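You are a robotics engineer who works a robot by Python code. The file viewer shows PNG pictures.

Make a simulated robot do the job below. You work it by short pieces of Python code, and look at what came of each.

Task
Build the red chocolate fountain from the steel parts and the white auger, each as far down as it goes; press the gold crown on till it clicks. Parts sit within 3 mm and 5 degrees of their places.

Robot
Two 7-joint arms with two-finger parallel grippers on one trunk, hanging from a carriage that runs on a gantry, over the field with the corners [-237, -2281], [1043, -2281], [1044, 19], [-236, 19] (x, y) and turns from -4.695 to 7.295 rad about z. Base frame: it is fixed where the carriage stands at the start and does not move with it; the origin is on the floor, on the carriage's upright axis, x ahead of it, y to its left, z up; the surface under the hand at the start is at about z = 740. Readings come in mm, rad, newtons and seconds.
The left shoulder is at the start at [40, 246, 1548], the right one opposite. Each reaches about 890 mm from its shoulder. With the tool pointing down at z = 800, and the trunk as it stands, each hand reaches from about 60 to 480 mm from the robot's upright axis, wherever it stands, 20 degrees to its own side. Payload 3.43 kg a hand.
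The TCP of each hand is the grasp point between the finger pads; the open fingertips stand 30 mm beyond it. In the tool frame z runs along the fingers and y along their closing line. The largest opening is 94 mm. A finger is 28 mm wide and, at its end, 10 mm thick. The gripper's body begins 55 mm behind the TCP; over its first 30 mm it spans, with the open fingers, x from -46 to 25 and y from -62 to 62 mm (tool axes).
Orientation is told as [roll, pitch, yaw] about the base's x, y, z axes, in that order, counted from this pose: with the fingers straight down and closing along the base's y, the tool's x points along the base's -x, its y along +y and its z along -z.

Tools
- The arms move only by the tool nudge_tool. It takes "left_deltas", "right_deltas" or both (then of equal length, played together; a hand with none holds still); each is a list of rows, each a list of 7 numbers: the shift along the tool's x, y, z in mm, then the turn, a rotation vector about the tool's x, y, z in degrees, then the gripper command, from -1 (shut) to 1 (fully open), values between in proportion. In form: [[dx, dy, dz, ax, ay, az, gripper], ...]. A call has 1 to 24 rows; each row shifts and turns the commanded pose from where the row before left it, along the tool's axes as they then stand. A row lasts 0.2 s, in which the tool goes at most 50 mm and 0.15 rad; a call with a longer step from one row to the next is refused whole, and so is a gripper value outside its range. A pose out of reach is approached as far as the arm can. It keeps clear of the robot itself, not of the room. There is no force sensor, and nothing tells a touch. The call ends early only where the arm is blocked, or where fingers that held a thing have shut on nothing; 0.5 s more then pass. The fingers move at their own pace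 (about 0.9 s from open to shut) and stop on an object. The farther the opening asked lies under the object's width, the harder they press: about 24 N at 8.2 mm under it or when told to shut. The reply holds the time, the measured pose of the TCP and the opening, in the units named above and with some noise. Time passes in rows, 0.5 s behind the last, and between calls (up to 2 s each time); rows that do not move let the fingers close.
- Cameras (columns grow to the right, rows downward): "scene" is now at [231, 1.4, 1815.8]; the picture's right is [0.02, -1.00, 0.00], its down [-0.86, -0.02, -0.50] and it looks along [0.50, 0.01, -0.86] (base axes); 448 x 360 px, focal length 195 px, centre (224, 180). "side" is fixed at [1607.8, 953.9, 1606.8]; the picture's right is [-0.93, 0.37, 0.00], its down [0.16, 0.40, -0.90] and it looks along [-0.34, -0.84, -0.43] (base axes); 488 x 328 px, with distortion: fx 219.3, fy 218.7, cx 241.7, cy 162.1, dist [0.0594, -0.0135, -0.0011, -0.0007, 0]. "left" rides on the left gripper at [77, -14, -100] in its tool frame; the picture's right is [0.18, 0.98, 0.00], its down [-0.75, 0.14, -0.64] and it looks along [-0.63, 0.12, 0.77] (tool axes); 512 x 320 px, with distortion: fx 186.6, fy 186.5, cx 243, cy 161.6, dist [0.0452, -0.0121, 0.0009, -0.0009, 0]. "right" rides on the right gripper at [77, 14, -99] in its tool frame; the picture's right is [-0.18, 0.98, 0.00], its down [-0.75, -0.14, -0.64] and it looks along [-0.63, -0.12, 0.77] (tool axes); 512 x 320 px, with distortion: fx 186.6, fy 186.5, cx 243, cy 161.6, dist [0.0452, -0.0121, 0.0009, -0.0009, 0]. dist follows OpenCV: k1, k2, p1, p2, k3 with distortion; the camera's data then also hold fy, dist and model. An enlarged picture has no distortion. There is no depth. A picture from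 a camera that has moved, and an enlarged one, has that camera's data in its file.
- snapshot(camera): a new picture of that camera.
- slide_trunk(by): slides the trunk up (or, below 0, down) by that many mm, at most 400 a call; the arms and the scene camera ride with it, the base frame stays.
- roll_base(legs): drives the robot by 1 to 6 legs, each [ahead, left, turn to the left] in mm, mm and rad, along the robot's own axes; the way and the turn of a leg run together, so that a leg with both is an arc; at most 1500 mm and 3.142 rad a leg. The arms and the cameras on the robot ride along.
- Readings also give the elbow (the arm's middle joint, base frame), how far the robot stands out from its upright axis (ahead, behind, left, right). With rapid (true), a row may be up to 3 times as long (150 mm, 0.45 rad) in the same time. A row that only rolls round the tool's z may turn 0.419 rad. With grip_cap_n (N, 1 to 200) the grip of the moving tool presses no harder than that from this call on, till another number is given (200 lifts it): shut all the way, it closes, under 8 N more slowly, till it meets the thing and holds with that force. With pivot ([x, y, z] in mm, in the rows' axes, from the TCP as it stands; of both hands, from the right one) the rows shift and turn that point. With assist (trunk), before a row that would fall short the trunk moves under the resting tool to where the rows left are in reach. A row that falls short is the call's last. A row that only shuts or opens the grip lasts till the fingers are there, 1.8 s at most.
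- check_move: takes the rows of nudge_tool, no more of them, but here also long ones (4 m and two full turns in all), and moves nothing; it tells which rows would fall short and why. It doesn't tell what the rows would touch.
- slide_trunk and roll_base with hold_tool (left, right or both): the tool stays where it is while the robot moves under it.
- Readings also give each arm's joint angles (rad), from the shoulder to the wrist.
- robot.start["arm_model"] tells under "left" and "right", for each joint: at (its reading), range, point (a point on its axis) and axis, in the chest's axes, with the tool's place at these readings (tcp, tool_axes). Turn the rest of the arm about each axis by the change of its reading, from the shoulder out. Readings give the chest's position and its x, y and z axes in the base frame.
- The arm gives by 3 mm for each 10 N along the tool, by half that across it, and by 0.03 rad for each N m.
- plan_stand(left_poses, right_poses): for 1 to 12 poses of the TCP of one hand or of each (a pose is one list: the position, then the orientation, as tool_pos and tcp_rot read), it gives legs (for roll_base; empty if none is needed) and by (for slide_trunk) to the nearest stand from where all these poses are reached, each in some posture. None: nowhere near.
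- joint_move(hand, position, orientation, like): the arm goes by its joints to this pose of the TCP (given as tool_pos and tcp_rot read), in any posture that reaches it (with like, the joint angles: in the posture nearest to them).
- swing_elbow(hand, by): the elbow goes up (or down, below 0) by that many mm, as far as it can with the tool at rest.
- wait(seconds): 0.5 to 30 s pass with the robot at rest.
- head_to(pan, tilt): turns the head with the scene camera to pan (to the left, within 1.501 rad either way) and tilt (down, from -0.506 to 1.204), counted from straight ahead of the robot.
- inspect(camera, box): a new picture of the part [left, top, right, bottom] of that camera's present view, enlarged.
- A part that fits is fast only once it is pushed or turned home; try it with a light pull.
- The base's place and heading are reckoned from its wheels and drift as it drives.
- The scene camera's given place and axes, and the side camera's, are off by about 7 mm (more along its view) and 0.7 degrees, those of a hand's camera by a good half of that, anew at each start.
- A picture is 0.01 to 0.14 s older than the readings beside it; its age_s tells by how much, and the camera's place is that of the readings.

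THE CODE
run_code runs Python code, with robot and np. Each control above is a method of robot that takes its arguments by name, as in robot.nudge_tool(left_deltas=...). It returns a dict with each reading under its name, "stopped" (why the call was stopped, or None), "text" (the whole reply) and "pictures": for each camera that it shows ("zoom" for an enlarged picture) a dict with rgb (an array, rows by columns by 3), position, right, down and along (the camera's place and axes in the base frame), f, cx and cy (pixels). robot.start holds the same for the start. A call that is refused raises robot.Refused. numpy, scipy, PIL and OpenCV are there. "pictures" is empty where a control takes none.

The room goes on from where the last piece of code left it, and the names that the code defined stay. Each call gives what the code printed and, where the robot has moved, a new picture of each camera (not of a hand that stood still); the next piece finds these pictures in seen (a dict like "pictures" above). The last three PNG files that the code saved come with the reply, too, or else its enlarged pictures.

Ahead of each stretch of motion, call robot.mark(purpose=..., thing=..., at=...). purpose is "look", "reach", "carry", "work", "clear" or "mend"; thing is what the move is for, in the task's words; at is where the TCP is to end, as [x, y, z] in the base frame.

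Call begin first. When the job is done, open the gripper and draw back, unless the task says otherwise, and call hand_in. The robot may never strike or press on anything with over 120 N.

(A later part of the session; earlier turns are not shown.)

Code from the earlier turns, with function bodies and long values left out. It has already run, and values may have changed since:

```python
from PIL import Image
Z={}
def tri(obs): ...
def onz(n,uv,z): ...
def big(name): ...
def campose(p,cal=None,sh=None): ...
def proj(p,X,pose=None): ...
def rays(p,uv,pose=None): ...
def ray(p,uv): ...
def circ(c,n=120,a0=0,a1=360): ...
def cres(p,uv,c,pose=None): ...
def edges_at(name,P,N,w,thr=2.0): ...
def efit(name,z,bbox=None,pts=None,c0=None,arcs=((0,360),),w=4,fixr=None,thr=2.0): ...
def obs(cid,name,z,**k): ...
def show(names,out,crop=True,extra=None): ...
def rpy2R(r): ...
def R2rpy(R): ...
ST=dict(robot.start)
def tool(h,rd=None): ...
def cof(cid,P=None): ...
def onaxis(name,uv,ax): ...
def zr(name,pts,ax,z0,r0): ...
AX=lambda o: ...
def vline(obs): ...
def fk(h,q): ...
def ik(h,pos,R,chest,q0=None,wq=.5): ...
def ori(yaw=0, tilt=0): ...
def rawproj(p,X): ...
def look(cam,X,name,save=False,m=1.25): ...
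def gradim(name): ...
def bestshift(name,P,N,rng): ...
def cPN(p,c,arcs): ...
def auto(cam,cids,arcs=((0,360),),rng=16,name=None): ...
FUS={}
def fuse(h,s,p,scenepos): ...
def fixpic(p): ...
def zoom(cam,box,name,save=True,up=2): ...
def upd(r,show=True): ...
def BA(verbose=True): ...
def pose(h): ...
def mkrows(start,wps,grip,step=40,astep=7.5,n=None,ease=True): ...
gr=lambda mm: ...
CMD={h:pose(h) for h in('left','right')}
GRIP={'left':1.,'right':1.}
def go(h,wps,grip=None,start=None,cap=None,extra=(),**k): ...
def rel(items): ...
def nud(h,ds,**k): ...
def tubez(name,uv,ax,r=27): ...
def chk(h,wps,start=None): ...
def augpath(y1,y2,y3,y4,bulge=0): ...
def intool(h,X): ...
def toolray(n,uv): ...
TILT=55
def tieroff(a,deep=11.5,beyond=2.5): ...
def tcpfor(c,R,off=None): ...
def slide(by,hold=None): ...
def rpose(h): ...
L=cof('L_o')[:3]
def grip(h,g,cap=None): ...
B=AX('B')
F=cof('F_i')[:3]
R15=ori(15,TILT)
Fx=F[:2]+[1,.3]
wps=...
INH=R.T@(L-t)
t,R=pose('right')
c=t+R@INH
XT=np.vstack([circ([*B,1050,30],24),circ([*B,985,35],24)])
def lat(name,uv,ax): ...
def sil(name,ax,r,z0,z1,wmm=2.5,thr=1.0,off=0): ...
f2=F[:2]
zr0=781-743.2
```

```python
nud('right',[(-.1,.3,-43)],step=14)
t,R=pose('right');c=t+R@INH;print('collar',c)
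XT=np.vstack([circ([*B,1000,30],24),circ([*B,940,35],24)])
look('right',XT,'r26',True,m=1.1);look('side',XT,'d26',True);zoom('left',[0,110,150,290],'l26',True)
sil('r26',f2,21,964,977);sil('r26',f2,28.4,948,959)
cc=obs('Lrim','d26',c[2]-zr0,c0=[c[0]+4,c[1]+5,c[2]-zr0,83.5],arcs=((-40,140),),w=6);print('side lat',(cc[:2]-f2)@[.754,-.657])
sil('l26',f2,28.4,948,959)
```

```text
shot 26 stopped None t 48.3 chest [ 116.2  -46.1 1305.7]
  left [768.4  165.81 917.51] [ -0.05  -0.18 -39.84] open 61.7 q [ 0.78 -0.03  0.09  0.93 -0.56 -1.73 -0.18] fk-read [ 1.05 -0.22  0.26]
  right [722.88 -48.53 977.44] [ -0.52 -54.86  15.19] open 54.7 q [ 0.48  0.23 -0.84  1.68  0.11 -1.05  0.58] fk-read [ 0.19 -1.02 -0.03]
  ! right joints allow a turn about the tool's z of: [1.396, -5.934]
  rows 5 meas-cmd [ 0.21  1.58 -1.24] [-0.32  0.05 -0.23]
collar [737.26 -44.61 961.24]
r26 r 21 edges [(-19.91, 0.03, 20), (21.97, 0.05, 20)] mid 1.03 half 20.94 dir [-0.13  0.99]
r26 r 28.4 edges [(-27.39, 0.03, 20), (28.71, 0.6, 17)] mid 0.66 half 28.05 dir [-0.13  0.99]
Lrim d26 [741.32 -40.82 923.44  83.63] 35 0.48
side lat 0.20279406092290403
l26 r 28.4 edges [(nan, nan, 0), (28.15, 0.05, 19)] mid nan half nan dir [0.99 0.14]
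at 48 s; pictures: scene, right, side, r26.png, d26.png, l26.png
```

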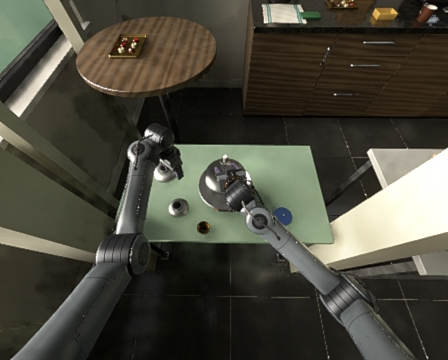

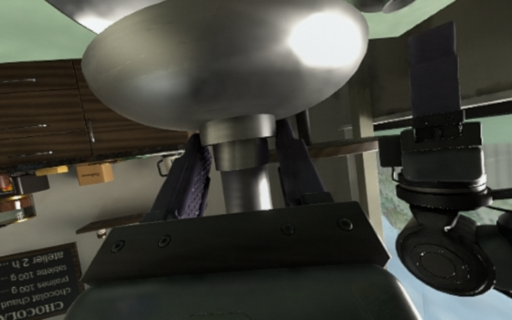

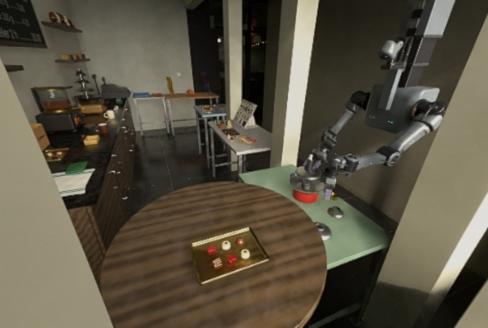

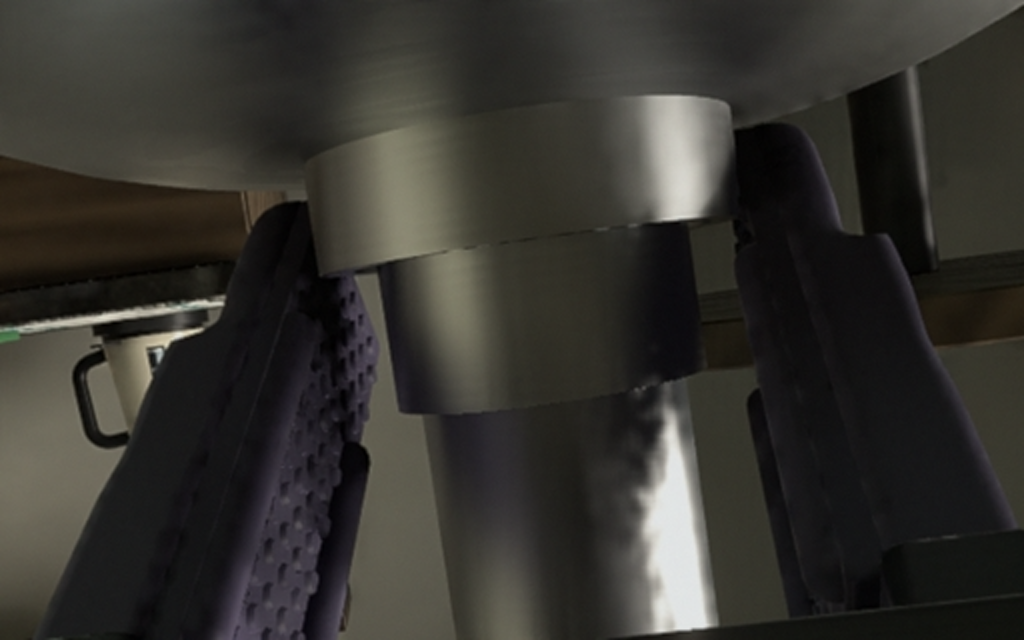

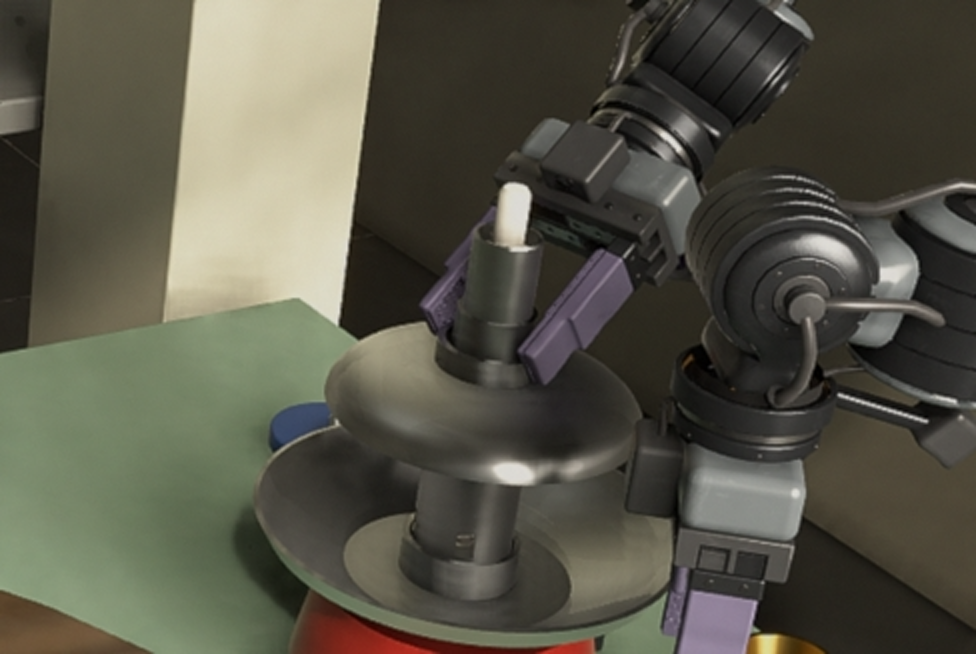

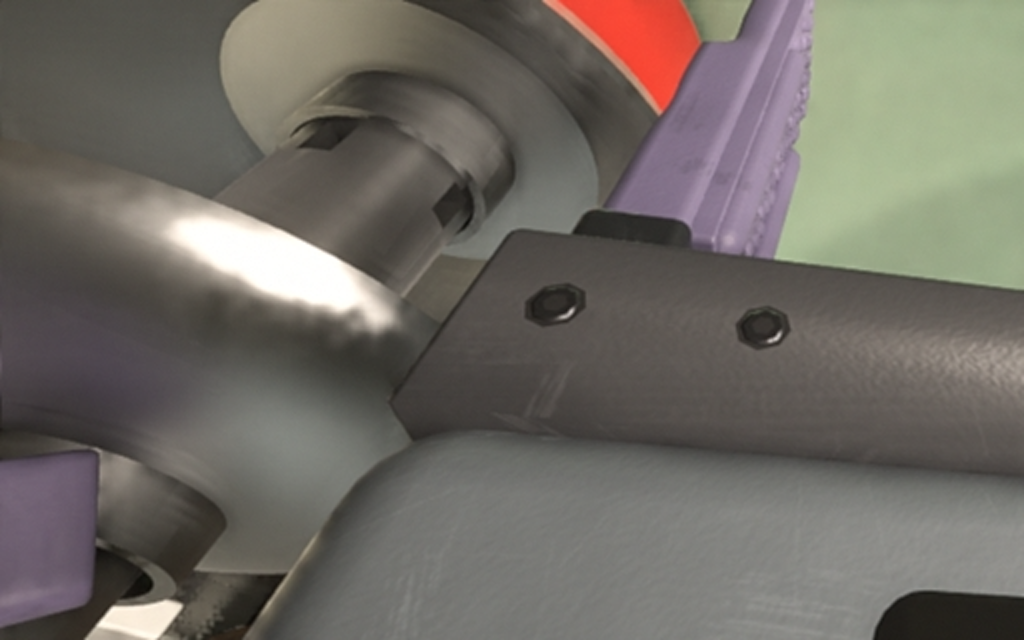

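```python
nud('right',[(-.1,0,-14)],step=6)
t,R=pose('right');c=t+R@INH;print('collar',c)
if c[2]<949:
    nud('right',[(0,0,-37)],step=8)
    t,R=pose('right');c=t+R@INH;print('collar',c)
XT=np.vstack([circ([*B,1000,30],24),circ([*B,900,35],24)])
zoom('right',[70,0,390,200],'r28',True);look('side',XT,'d28',True);zoom('left',[0,110,150,290],'l28',True)
```

```text
shot 27 stopped None t 49.4 chest [ 116.2  -46.1 1305.7]
  left [768.4  165.81 917.48] [ -0.05  -0.18 -39.84] open 61.7 q [ 0.78 -0.03  0.09  0.93 -0.56 -1.73 -0.18] fk-read [ 1.06 -0.22  0.31]
  right [722.93 -49.06 964.05] [ -0.49 -54.91  15.15] open 54.7 q [ 0.48  0.24 -0.86  1.66  0.13 -1.02  0.58] fk-read [ 0.79 -0.32 -0.09]
  ! right joints allow a turn about the tool's z of: [1.396, -5.934]
  rows 4 meas-cmd [ 0.36  1.05 -0.62] [-0.29  0.02 -0.25]
collar [737.32 -45.14 947.86]
shot 28 stopped None t 50.8 chest [ 116.2  -46.1 1306.5]
  left [768.14 165.56 916.94] [ -0.05  -0.18 -39.84] open 61.7 q [ 0.78 -0.03  0.09  0.93 -0.56 -1.73 -0.18] fk-read [ 0.65 -0.62 -0.87]
  right [722.89 -49.15 927.84] [ -0.47 -54.99  15.14] open 54.7 q [ 0.47  0.25 -0.92  1.58  0.17 -0.93  0.59] fk-read [-0.38 -0.25  0.02]
  ! right joints allow a turn about the tool's z of: [1.396, -5.76]
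  rows 6 meas-cmd [0.32 0.96 0.16] [-0.26 -0.06 -0.24]
collar [737.31 -45.22 911.67]
at 51 s; pictures: scene, right, side, r28.png, d28.png, l28.png
```

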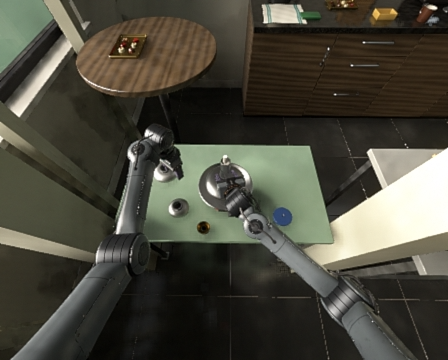

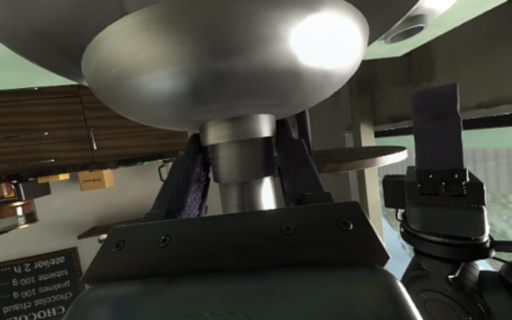

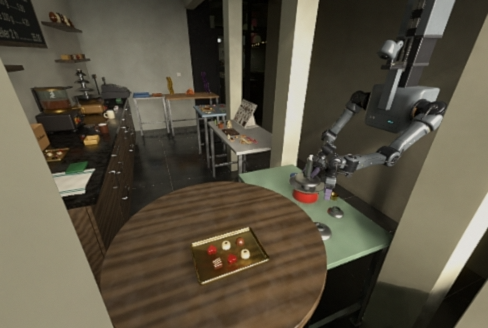

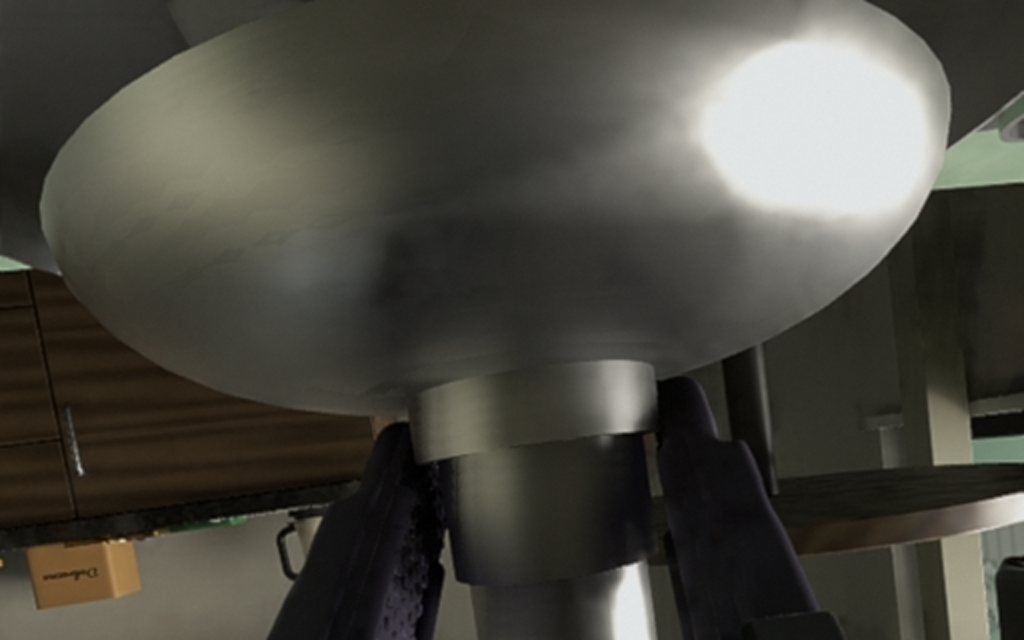

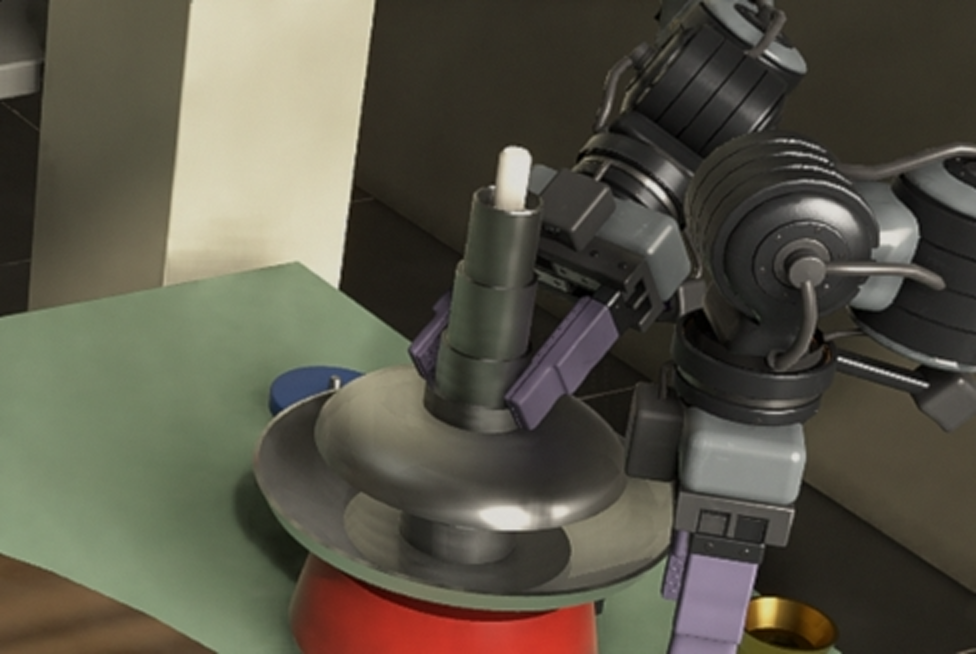

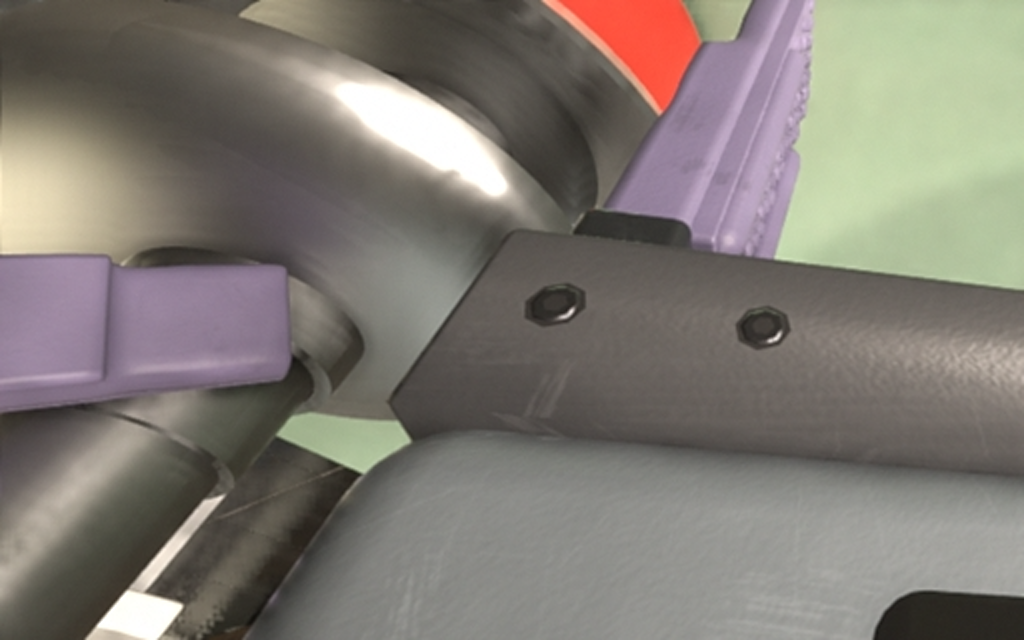

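```python
p,R=CMD['right'];back=-np.array([np.cos(np.radians(15)),np.sin(np.radians(15)),0])
wr=[(p+back*66+[0,0,22],R),([648,-130,990],R),([660,-200,1030],R)]
rr=mkrows(CMD['right'],wr,gr(76),step=36)
M=cof('M_o')[:3];TM=50;OFFM=tieroff(TM,12,2.5);RM=ori(-8,TM)
wl=[(tcpfor(M,RM,OFFM)+[-3,0,45],RM)]
rl=mkrows(CMD['left'],wl,[gr(62),gr(74)])
print(robot.check_move(right_deltas=rr)['text'],robot.check_move(left_deltas=rl)['text'])
R20=ori(-20,TM)
print(chk('left',wl+[(tcpfor(M,RM,OFFM),RM),(tcpfor([800,100,1095],R20,OFFM),R20),(tcpfor([*B,1110],R20,OFFM),R20),(tcpfor([*B,950],R20,OFFM),R20)]))
robot.mark(purpose='clear',thing='large steel tier',at=[660,-200,1030])
r=upd(robot.nudge_tool(right_deltas=[[0,0,0,0,0,0,gr(76)]]+rr));CMD['right']=(np.array(wr[-1][0],float),R);GRIP['right']=gr(76)
if not r['stopped']:
    robot.mark(purpose='reach',thing='middle steel tier',at=[float(v) for v in tcpfor(M,RM,OFFM)])
    go('left',wl,[gr(62),gr(74)])
    XM=np.vstack([circ([*M,42],24),circ([M[0],M[1],758,42],24)])
    look('left',XM,'l30',True)
    XT=np.vstack([circ([*B,1050,30],24),circ([*B,860,60],24)]);look('right',XT,'r30',True);look('side',XT,'d30',True)
```

```text
every row is in reach every row is in reach
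left hand would fall short: row 5 (row 5: the arm would meet the other arm; short by 25.0 mm and 0.0 rad; the last pose is in reach with the trunk moved by -50.0 mm; with assist the robot looks for a place from which the rows are in reach)
shot 29 stopped None t 53.7 chest [ 116.2  -46.1 1305.9]
  left [768.59 165.74 917.61] [ -0.05  -0.18 -39.84] open 61.7 q [ 0.78 -0.03  0.09  0.93 -0.56 -1.73 -0.18] fk-read [ 1.34 -0.46  0.46]
  right [ 660.03 -199.64 1029.03] [ -0.31 -54.99  15.03] open 75.3 q [ 0.15  0.36 -0.25  2.11 -0.58 -1.1   0.82] fk-read [0.07 0.21 0.65]
  ! right joints allow a turn about the tool's z of: [1.396, -5.236]
shot 30 stopped None t 56.2 chest [ 116.2  -46.1 1305.9]
  left [850.46 256.98 839.88] [  0.03 -50.01  -7.83] open 73.6 q [ 0.54  0.07  0.2   0.92 -0.28 -0.61 -0.1 ] fk-read [ 0.29 -0.34  0.45]
  right [ 660.19 -199.7  1029.12] [ -0.41 -55.    15.07] open 75.3 q [ 0.15  0.36 -0.25  2.11 -0.58 -1.1   0.82] fk-read [ 0.19 -0.22  0.68]
  ! left joints allow a turn about the tool's z of: [5.236, -5.76]
  rows 10 meas-cmd [-2.22  0.29 -1.17] [ 0.02 -0.01  0.2 ]
at 56 s; pictures: scene, right, left, side, l30.png, r30.png, d30.png
```

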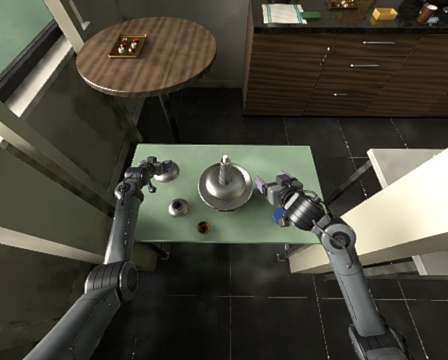

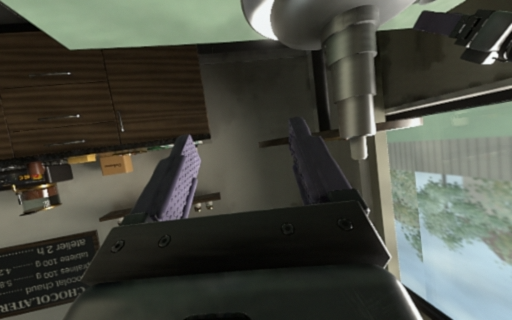

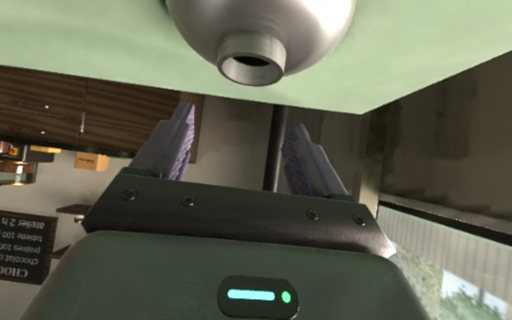

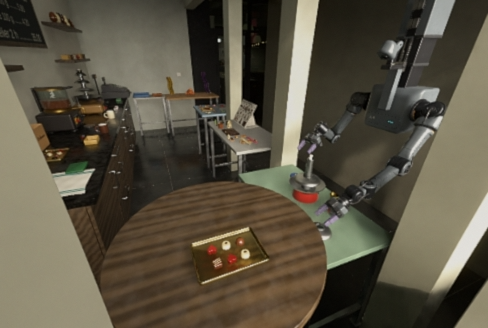

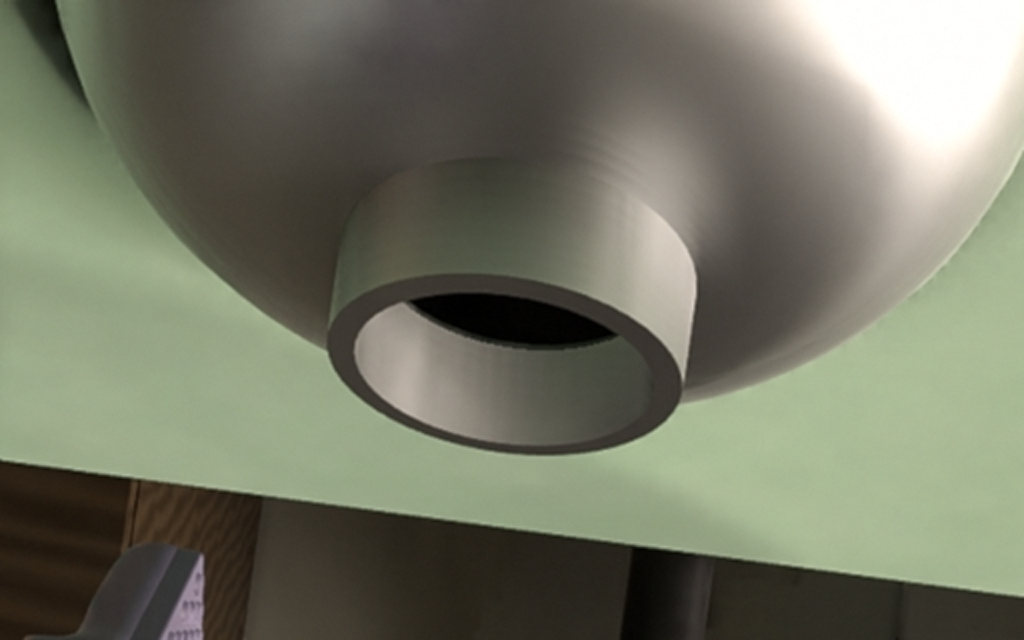

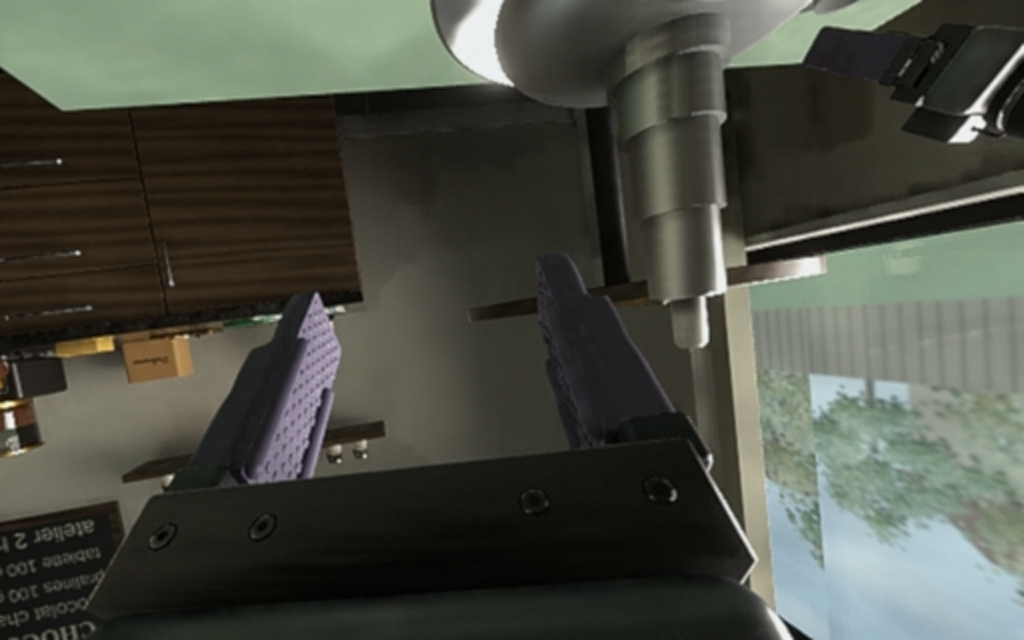

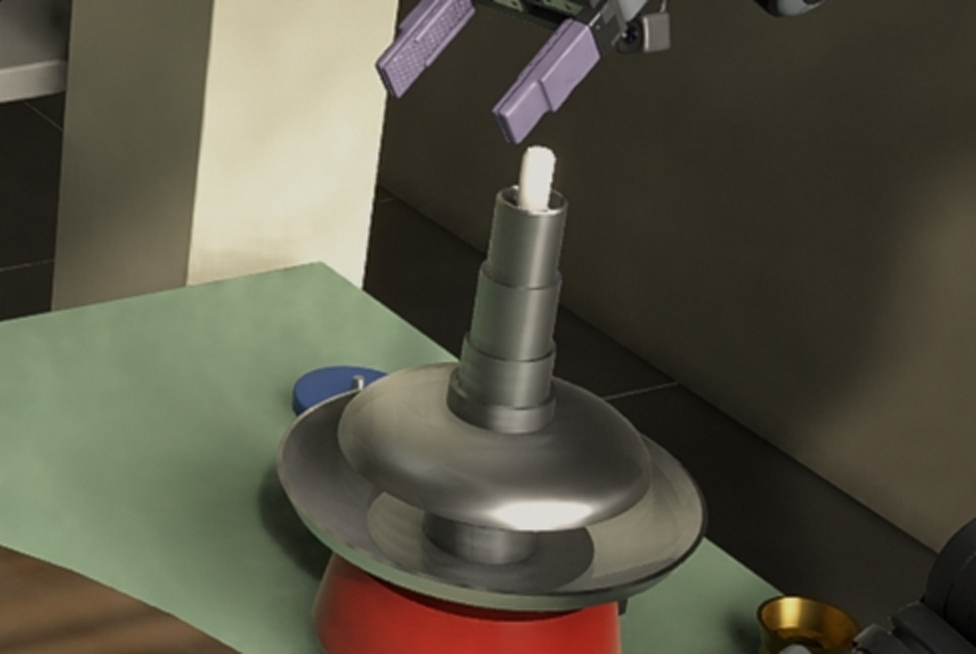

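```python
auto('left',['M_i','M_o'],name='l30');BA(False);M=cof('M_o')[:3];print(M,rpose('left')[0])
print(chk('left',[(tcpfor(M,RM,OFFM),RM),(tcpfor([800,100,1095],R20,OFFM),R20),(tcpfor([*B,1110],R20,OFFM),R20),(tcpfor([*B,950],R20,OFFM),R20)]))
go('left',[(tcpfor(M,RM,OFFM)+[0,0,14],RM),(tcpfor(M,RM,OFFM),RM)],gr(64),start=rpose('left'),step=18)
look('left',XM,'l31',True)
t,R=pose('left');print('lowest corner',t+R@[14,0,30],M)
sil('l31',M[:2],25.4,766,776);print('tcp lat',(t+R@OFFM-M))
look('side',XM,'d31',True)
zoom('right',[290,70,420,170],'r31',True)
sil('r31',f2,18,985,1018);sil('r31',f2,21,960,977)
```

```text
M_i l30 [866.24 254.74 778.05  21.32] 84 0.36
M_o l30 [866.07 254.78 778.05  25.14] 90 0.25
[867.12 255.   777.87] [850.51 257.25 840.08]
every row is in reach
shot 31 stopped None t 57.3 chest [ 116.2  -46.1 1305.9]
  left [856.55 256.01 796.31] [  0.14 -50.12  -7.84] open 64.0 q [ 0.63  0.08  0.18  0.64 -0.25 -0.43 -0.14] fk-read [-0.14 -0.7  -0.38]
  right [ 660.16 -199.73 1029.13] [ -0.42 -55.    15.13] open 75.3 q [ 0.15  0.36 -0.25  2.11 -0.58 -1.1   0.82] fk-read [ 0.24 -0.16  0.68]
  ! left joints allow a turn about the tool's z of: [5.236, -5.76]
  rows 4 meas-cmd [ 0.8  -0.59  0.43] [ 0.07 -0.14  0.27]
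lowest corner [870.48 254.17 766.33] [867.12 255.   777.87]
l31 r 25.4 edges [(-24.7, 0.03, 20), (25.96, 0.05, 20)] mid 0.63 half 25.33 dir [0.04 1.  ]
tcp lat [ 0.85 -0.51  0.45]
r31 r 18 edges [(-18.56, 0.13, 20), (17.02, 0.38, 20)] mid -0.77 half 17.79 dir [-0.64  0.77]
r31 r 21 edges [(-21.51, 0.09, 20), (20.41, 0.03, 20)] mid -0.55 half 20.96 dir [-0.64  0.77]
at 57 s; pictures: scene, left, side, l31.png, d31.png, r31.png
```

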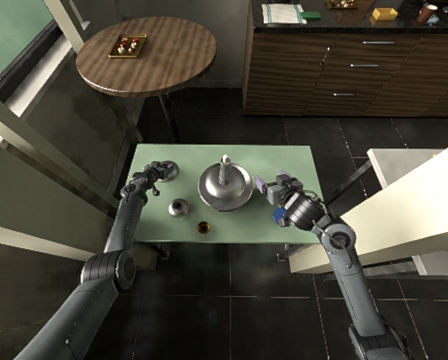

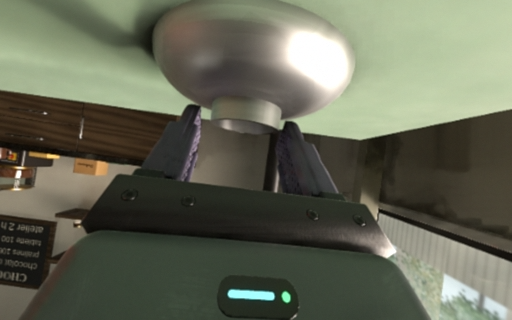

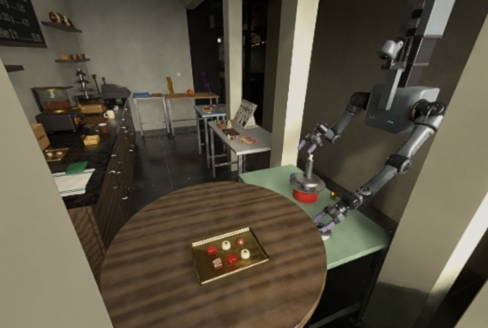

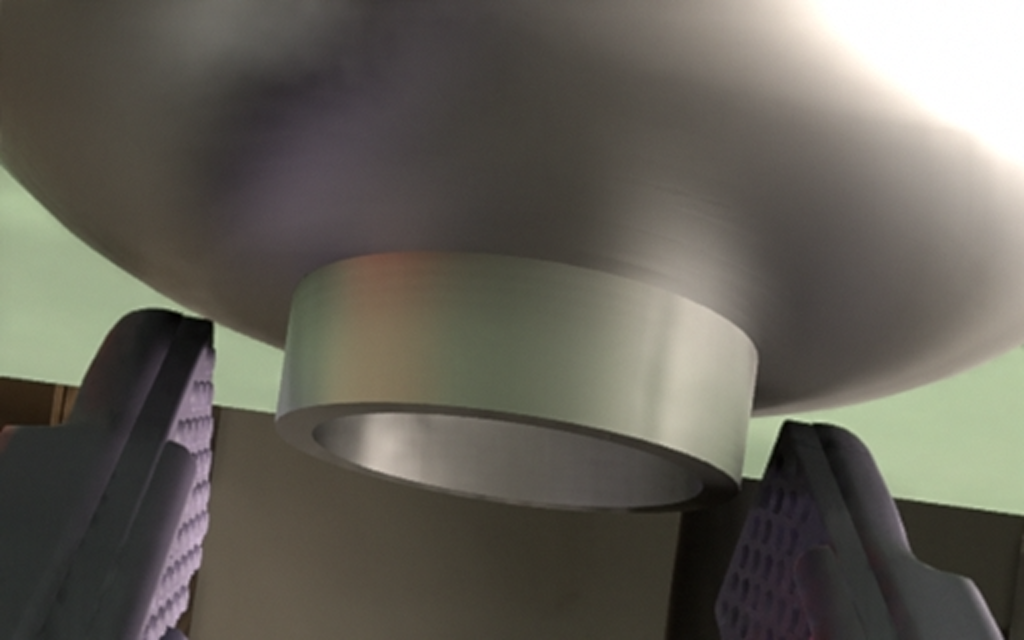

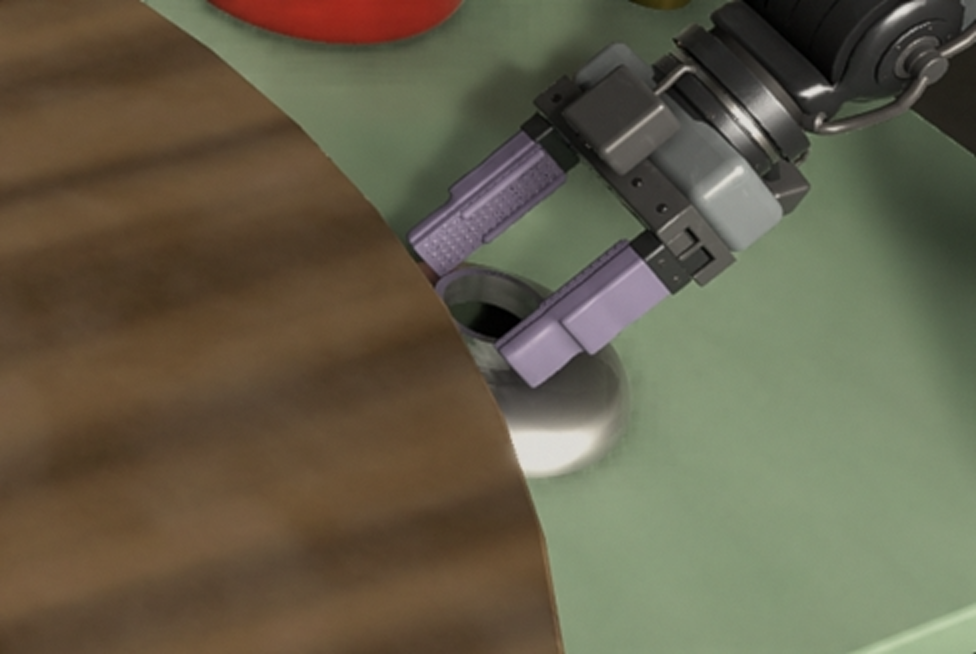

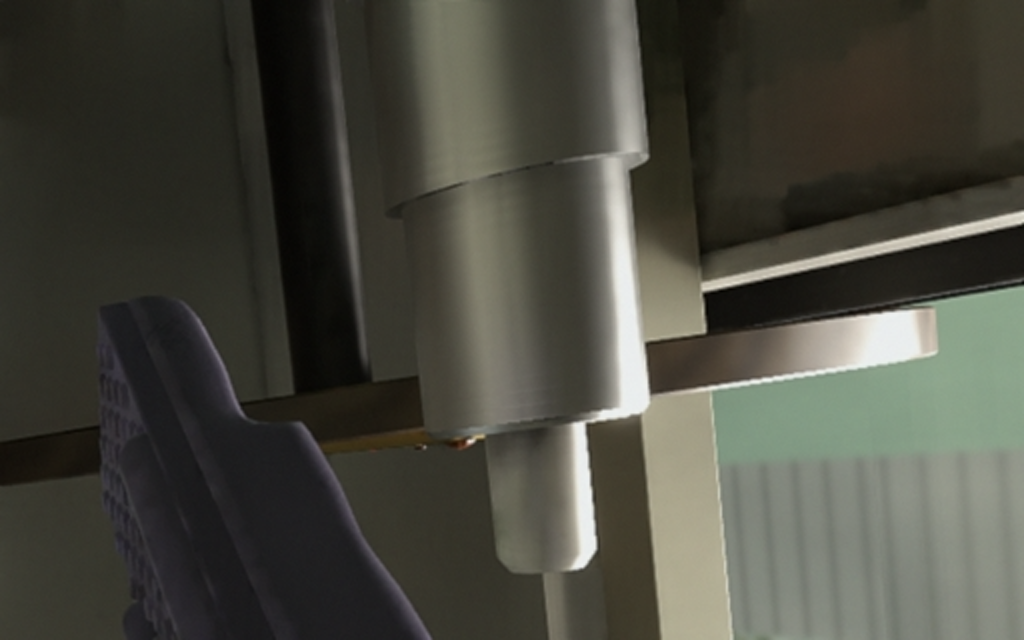

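```python
nud('left',[(-.6,1.1,-.4)],grip=gr(59),extra=[[0,0,0,0,0,0,-1]])
zoom('left',[110,0,390,175],'l32',False)
t,R=pose('left');INH=R.T@(M+[0,.6,0]-t);print(INH,OFFM)
if 46<ST['left_opening']<53:
    W=lambda c,y:(tcpfor(c,ori(y,TM),OFFM),ori(y,TM))
    CMD['left']=(tcpfor(M,RM,OFFM),RM)
    wps=[W(M+[-3,-4,45],-8),W([835,185,975],-11),W([795,95,1085],-15),W([762,15,1108],-19),W([F[0]+2,F[1]+5,1097],-20),W([F[0]+.2,F[1]+.3,1050],-20)]
    c=robot.check_move(left_deltas=mkrows(CMD['left'],wps,-1,step=32))['text'];print(c)
    if c.startswith('every'):
        robot.mark(purpose='carry',thing='middle steel tier',at=[float(v) for v in tcpfor([*B,955],R20,OFFM)])
        go('left',wps,-1,step=32)
        t,R=pose('left');c=t+R@INH;print('collar',c)
        zoom('left',[110,0,390,175],'l33',False);Image.fromarray(np.vstack([big('l32'),big('l33')])).save('a.png')
        zoom('right',[280,90,440,190],'r33',True);look('side',np.vstack([circ([*B,1052,40],24),circ([*B,930,60],24)]),'d33',True)
        sil('r33',f2,25.4,1038,1048,wmm=3)
```

```text
shot 32 stopped None t 58.6 chest [ 116.2  -46.1 1305.9]
  left [856.16 257.16 795.86] [  0.2  -50.07  -8.29] open 50.5 q [ 0.63  0.09  0.18  0.64 -0.26 -0.42 -0.15] fk-read [0.61 0.2  0.83]
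  right [ 660.19 -199.7  1029.12] [ -0.41 -55.    15.07] open 75.3 q [ 0.15  0.36 -0.25  2.11 -0.58 -1.1   0.82] fk-read [ 0.19 -0.22  0.68]
  ! left joints allow a turn about the tool's z of: [5.236, -5.76]
  rows 2 meas-cmd [ 1.01 -0.55  0.38] [ 0.12 -0.09 -0.14]
[ 6.68 -0.03 20.03] [ 6.41  0.   20.37]
every row is in reach
shot 33 stopped None t 62.8 chest [ 116.1  -46.1 1306.1]
  left [ 726.68  -40.02 1067.89] [  0.18 -49.9  -20.28] open 50.5 q [ 0.43 -0.04 -0.44  1.78 -0.16 -1.32  0.31] fk-read [0.23 0.69 0.59]
  right [ 660.04 -199.7  1029.19] [ -0.4  -55.    15.06] open 75.3 q [ 0.15  0.36 -0.25  2.11 -0.58 -1.1   0.82] fk-read [ 0.29 -0.22  0.94]
  ! left joints allow a turn about the tool's z of: [5.934, -1.047]
  rows 19 meas-cmd [ 0.63  1.63 -0.11] [ 0.14  0.05 -0.14]
collar [ 737.03  -43.81 1049.88]
r33 r 25.4 edges [(-24.58, 0.62, 18), (26.04, 0.03, 20)] mid 0.73 half 25.31 dir [-0.64  0.77]
at 63 s; pictures: scene, left, side, a.png, r33.png, d33.png
```

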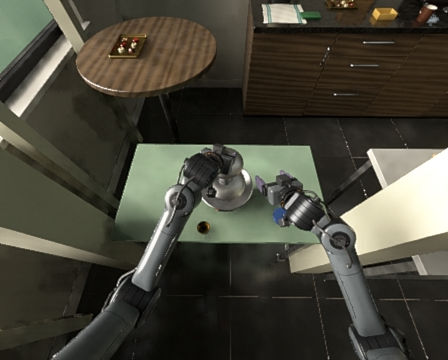

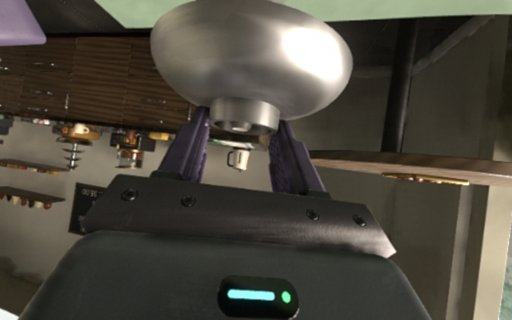

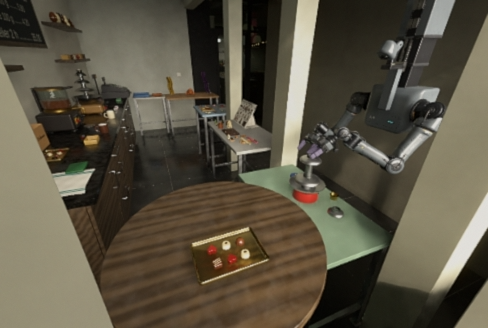

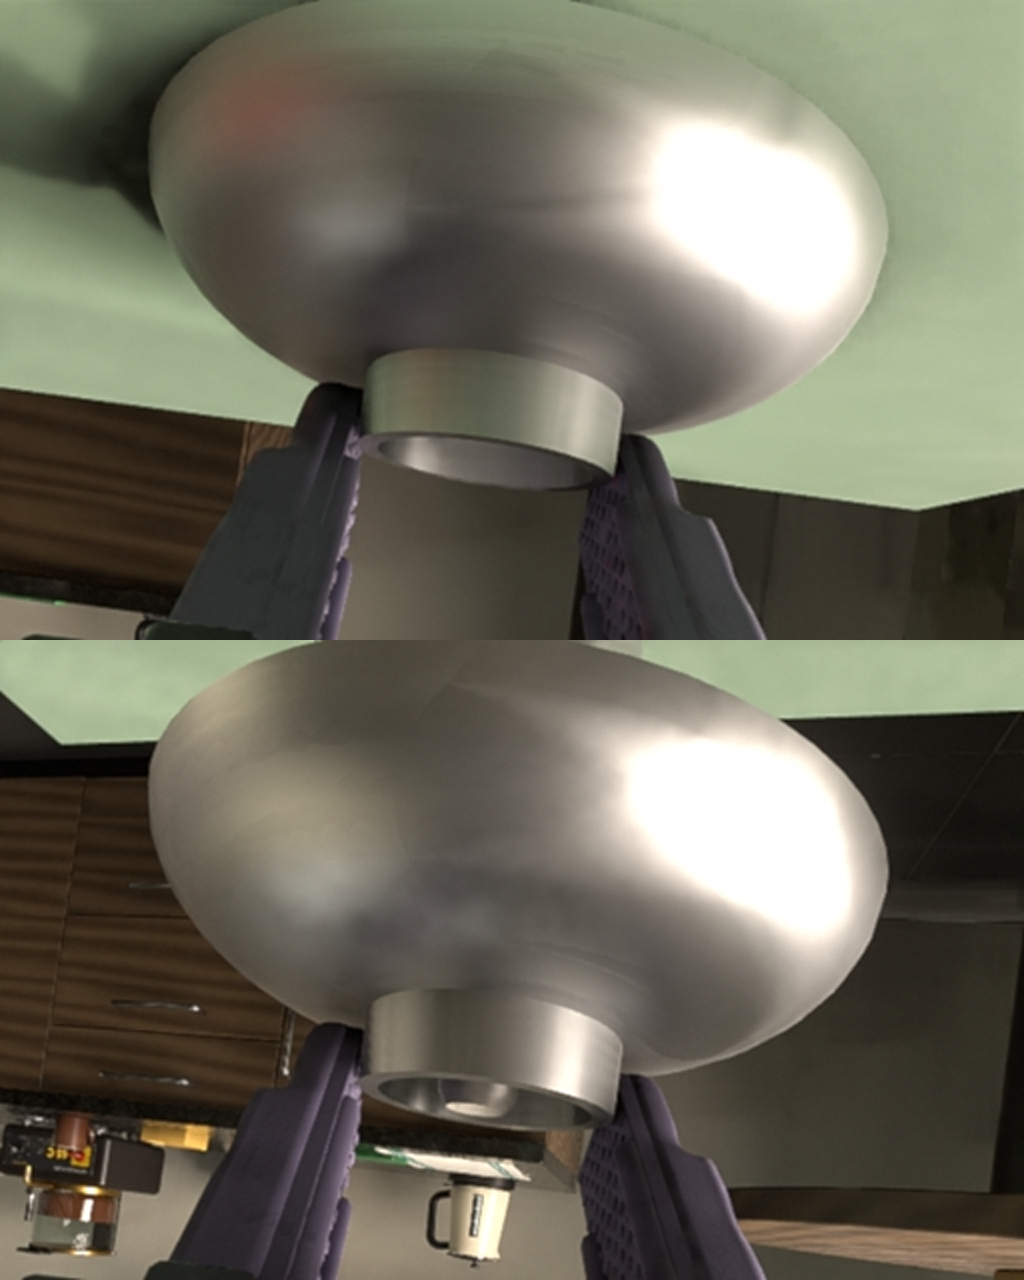

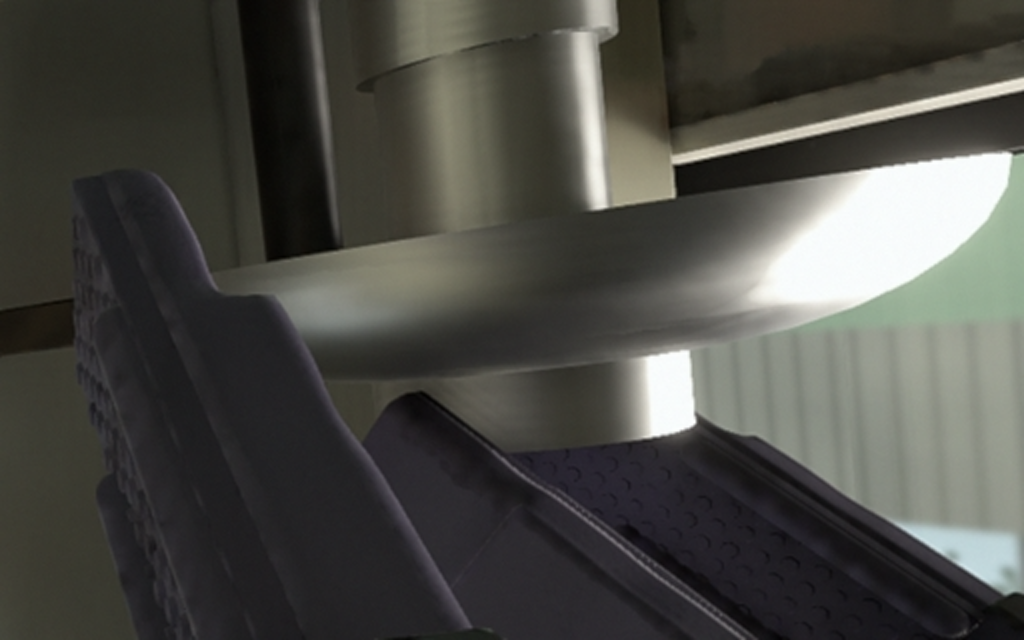

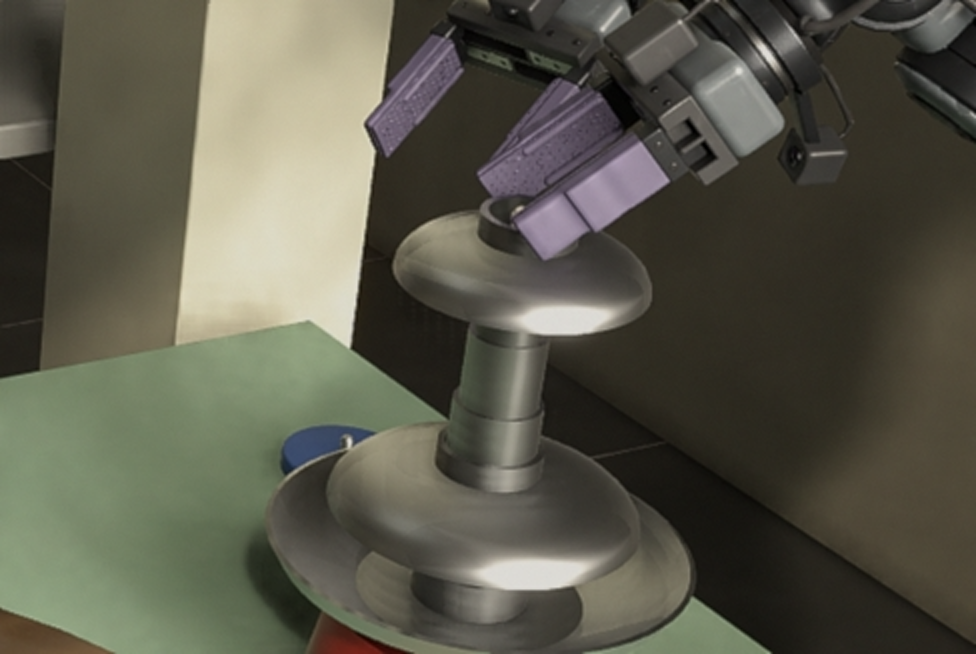

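```python
nud('left',[(-.2,-1.6,-7),(-.2,-1.6,-47)],step=13)
t,R=pose('left');c=t+R@INH;print('collar',c)
XT=np.vstack([circ([*B,1040,30],24),circ([*B,985,35],24)])
look('left',XT,'l34',True,m=1.1);zoom('right',[290,70,420,170],'r34',True);look('side',XT,'d34',True)
sil('l34',f2,18,1008,1021);sil('l34',f2,25.4,990,1001)
sil('r34',f2,18,1008,1021);sil('r34',f2,25.4,990,1001)
```

```text
shot 34 stopped None t 64.3 chest [ 116.2  -46.1 1306.1]
  left [ 726.52  -42.12 1020.73] [  0.09 -49.94 -20.22] open 50.5 q [ 0.39  0.02 -0.5   1.73 -0.11 -1.2   0.33] fk-read [0.77 0.83 1.41]
  right [ 660.14 -199.7  1029.2 ] [ -0.41 -55.    15.07] open 75.3 q [ 0.15  0.36 -0.25  2.11 -0.58 -1.1   0.82] fk-read [ 0.29 -0.22  0.94]
  ! left joints allow a turn about the tool's z of: [5.76, -0.698]
  rows 5 meas-cmd [ 0.67  1.13 -0.28] [ 0.08  0.04 -0.15]
collar [ 736.88  -45.93 1002.72]
l34 r 18 edges [(-18.14, 0.03, 20), (17.38, 0.03, 20)] mid -0.38 half 17.76 dir [0.25 0.97]
l34 r 25.4 edges [(-25.33, 0.56, 20), (25.38, 0.03, 20)] mid 0.03 half 25.36 dir [0.25 0.97]
r34 r 18 edges [(-18.5, 0.83, 4), (17.2, 0.06, 20)] mid -0.65 half 17.85 dir [-0.64  0.77]
r34 r 25.4 edges [(-26.9, 0.18, 11), (24.44, 0.03, 20)] mid -1.23 half 25.67 dir [-0.64  0.77]
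at 64 s; pictures: scene, left, side, l34.png, r34.png, d34.png
```

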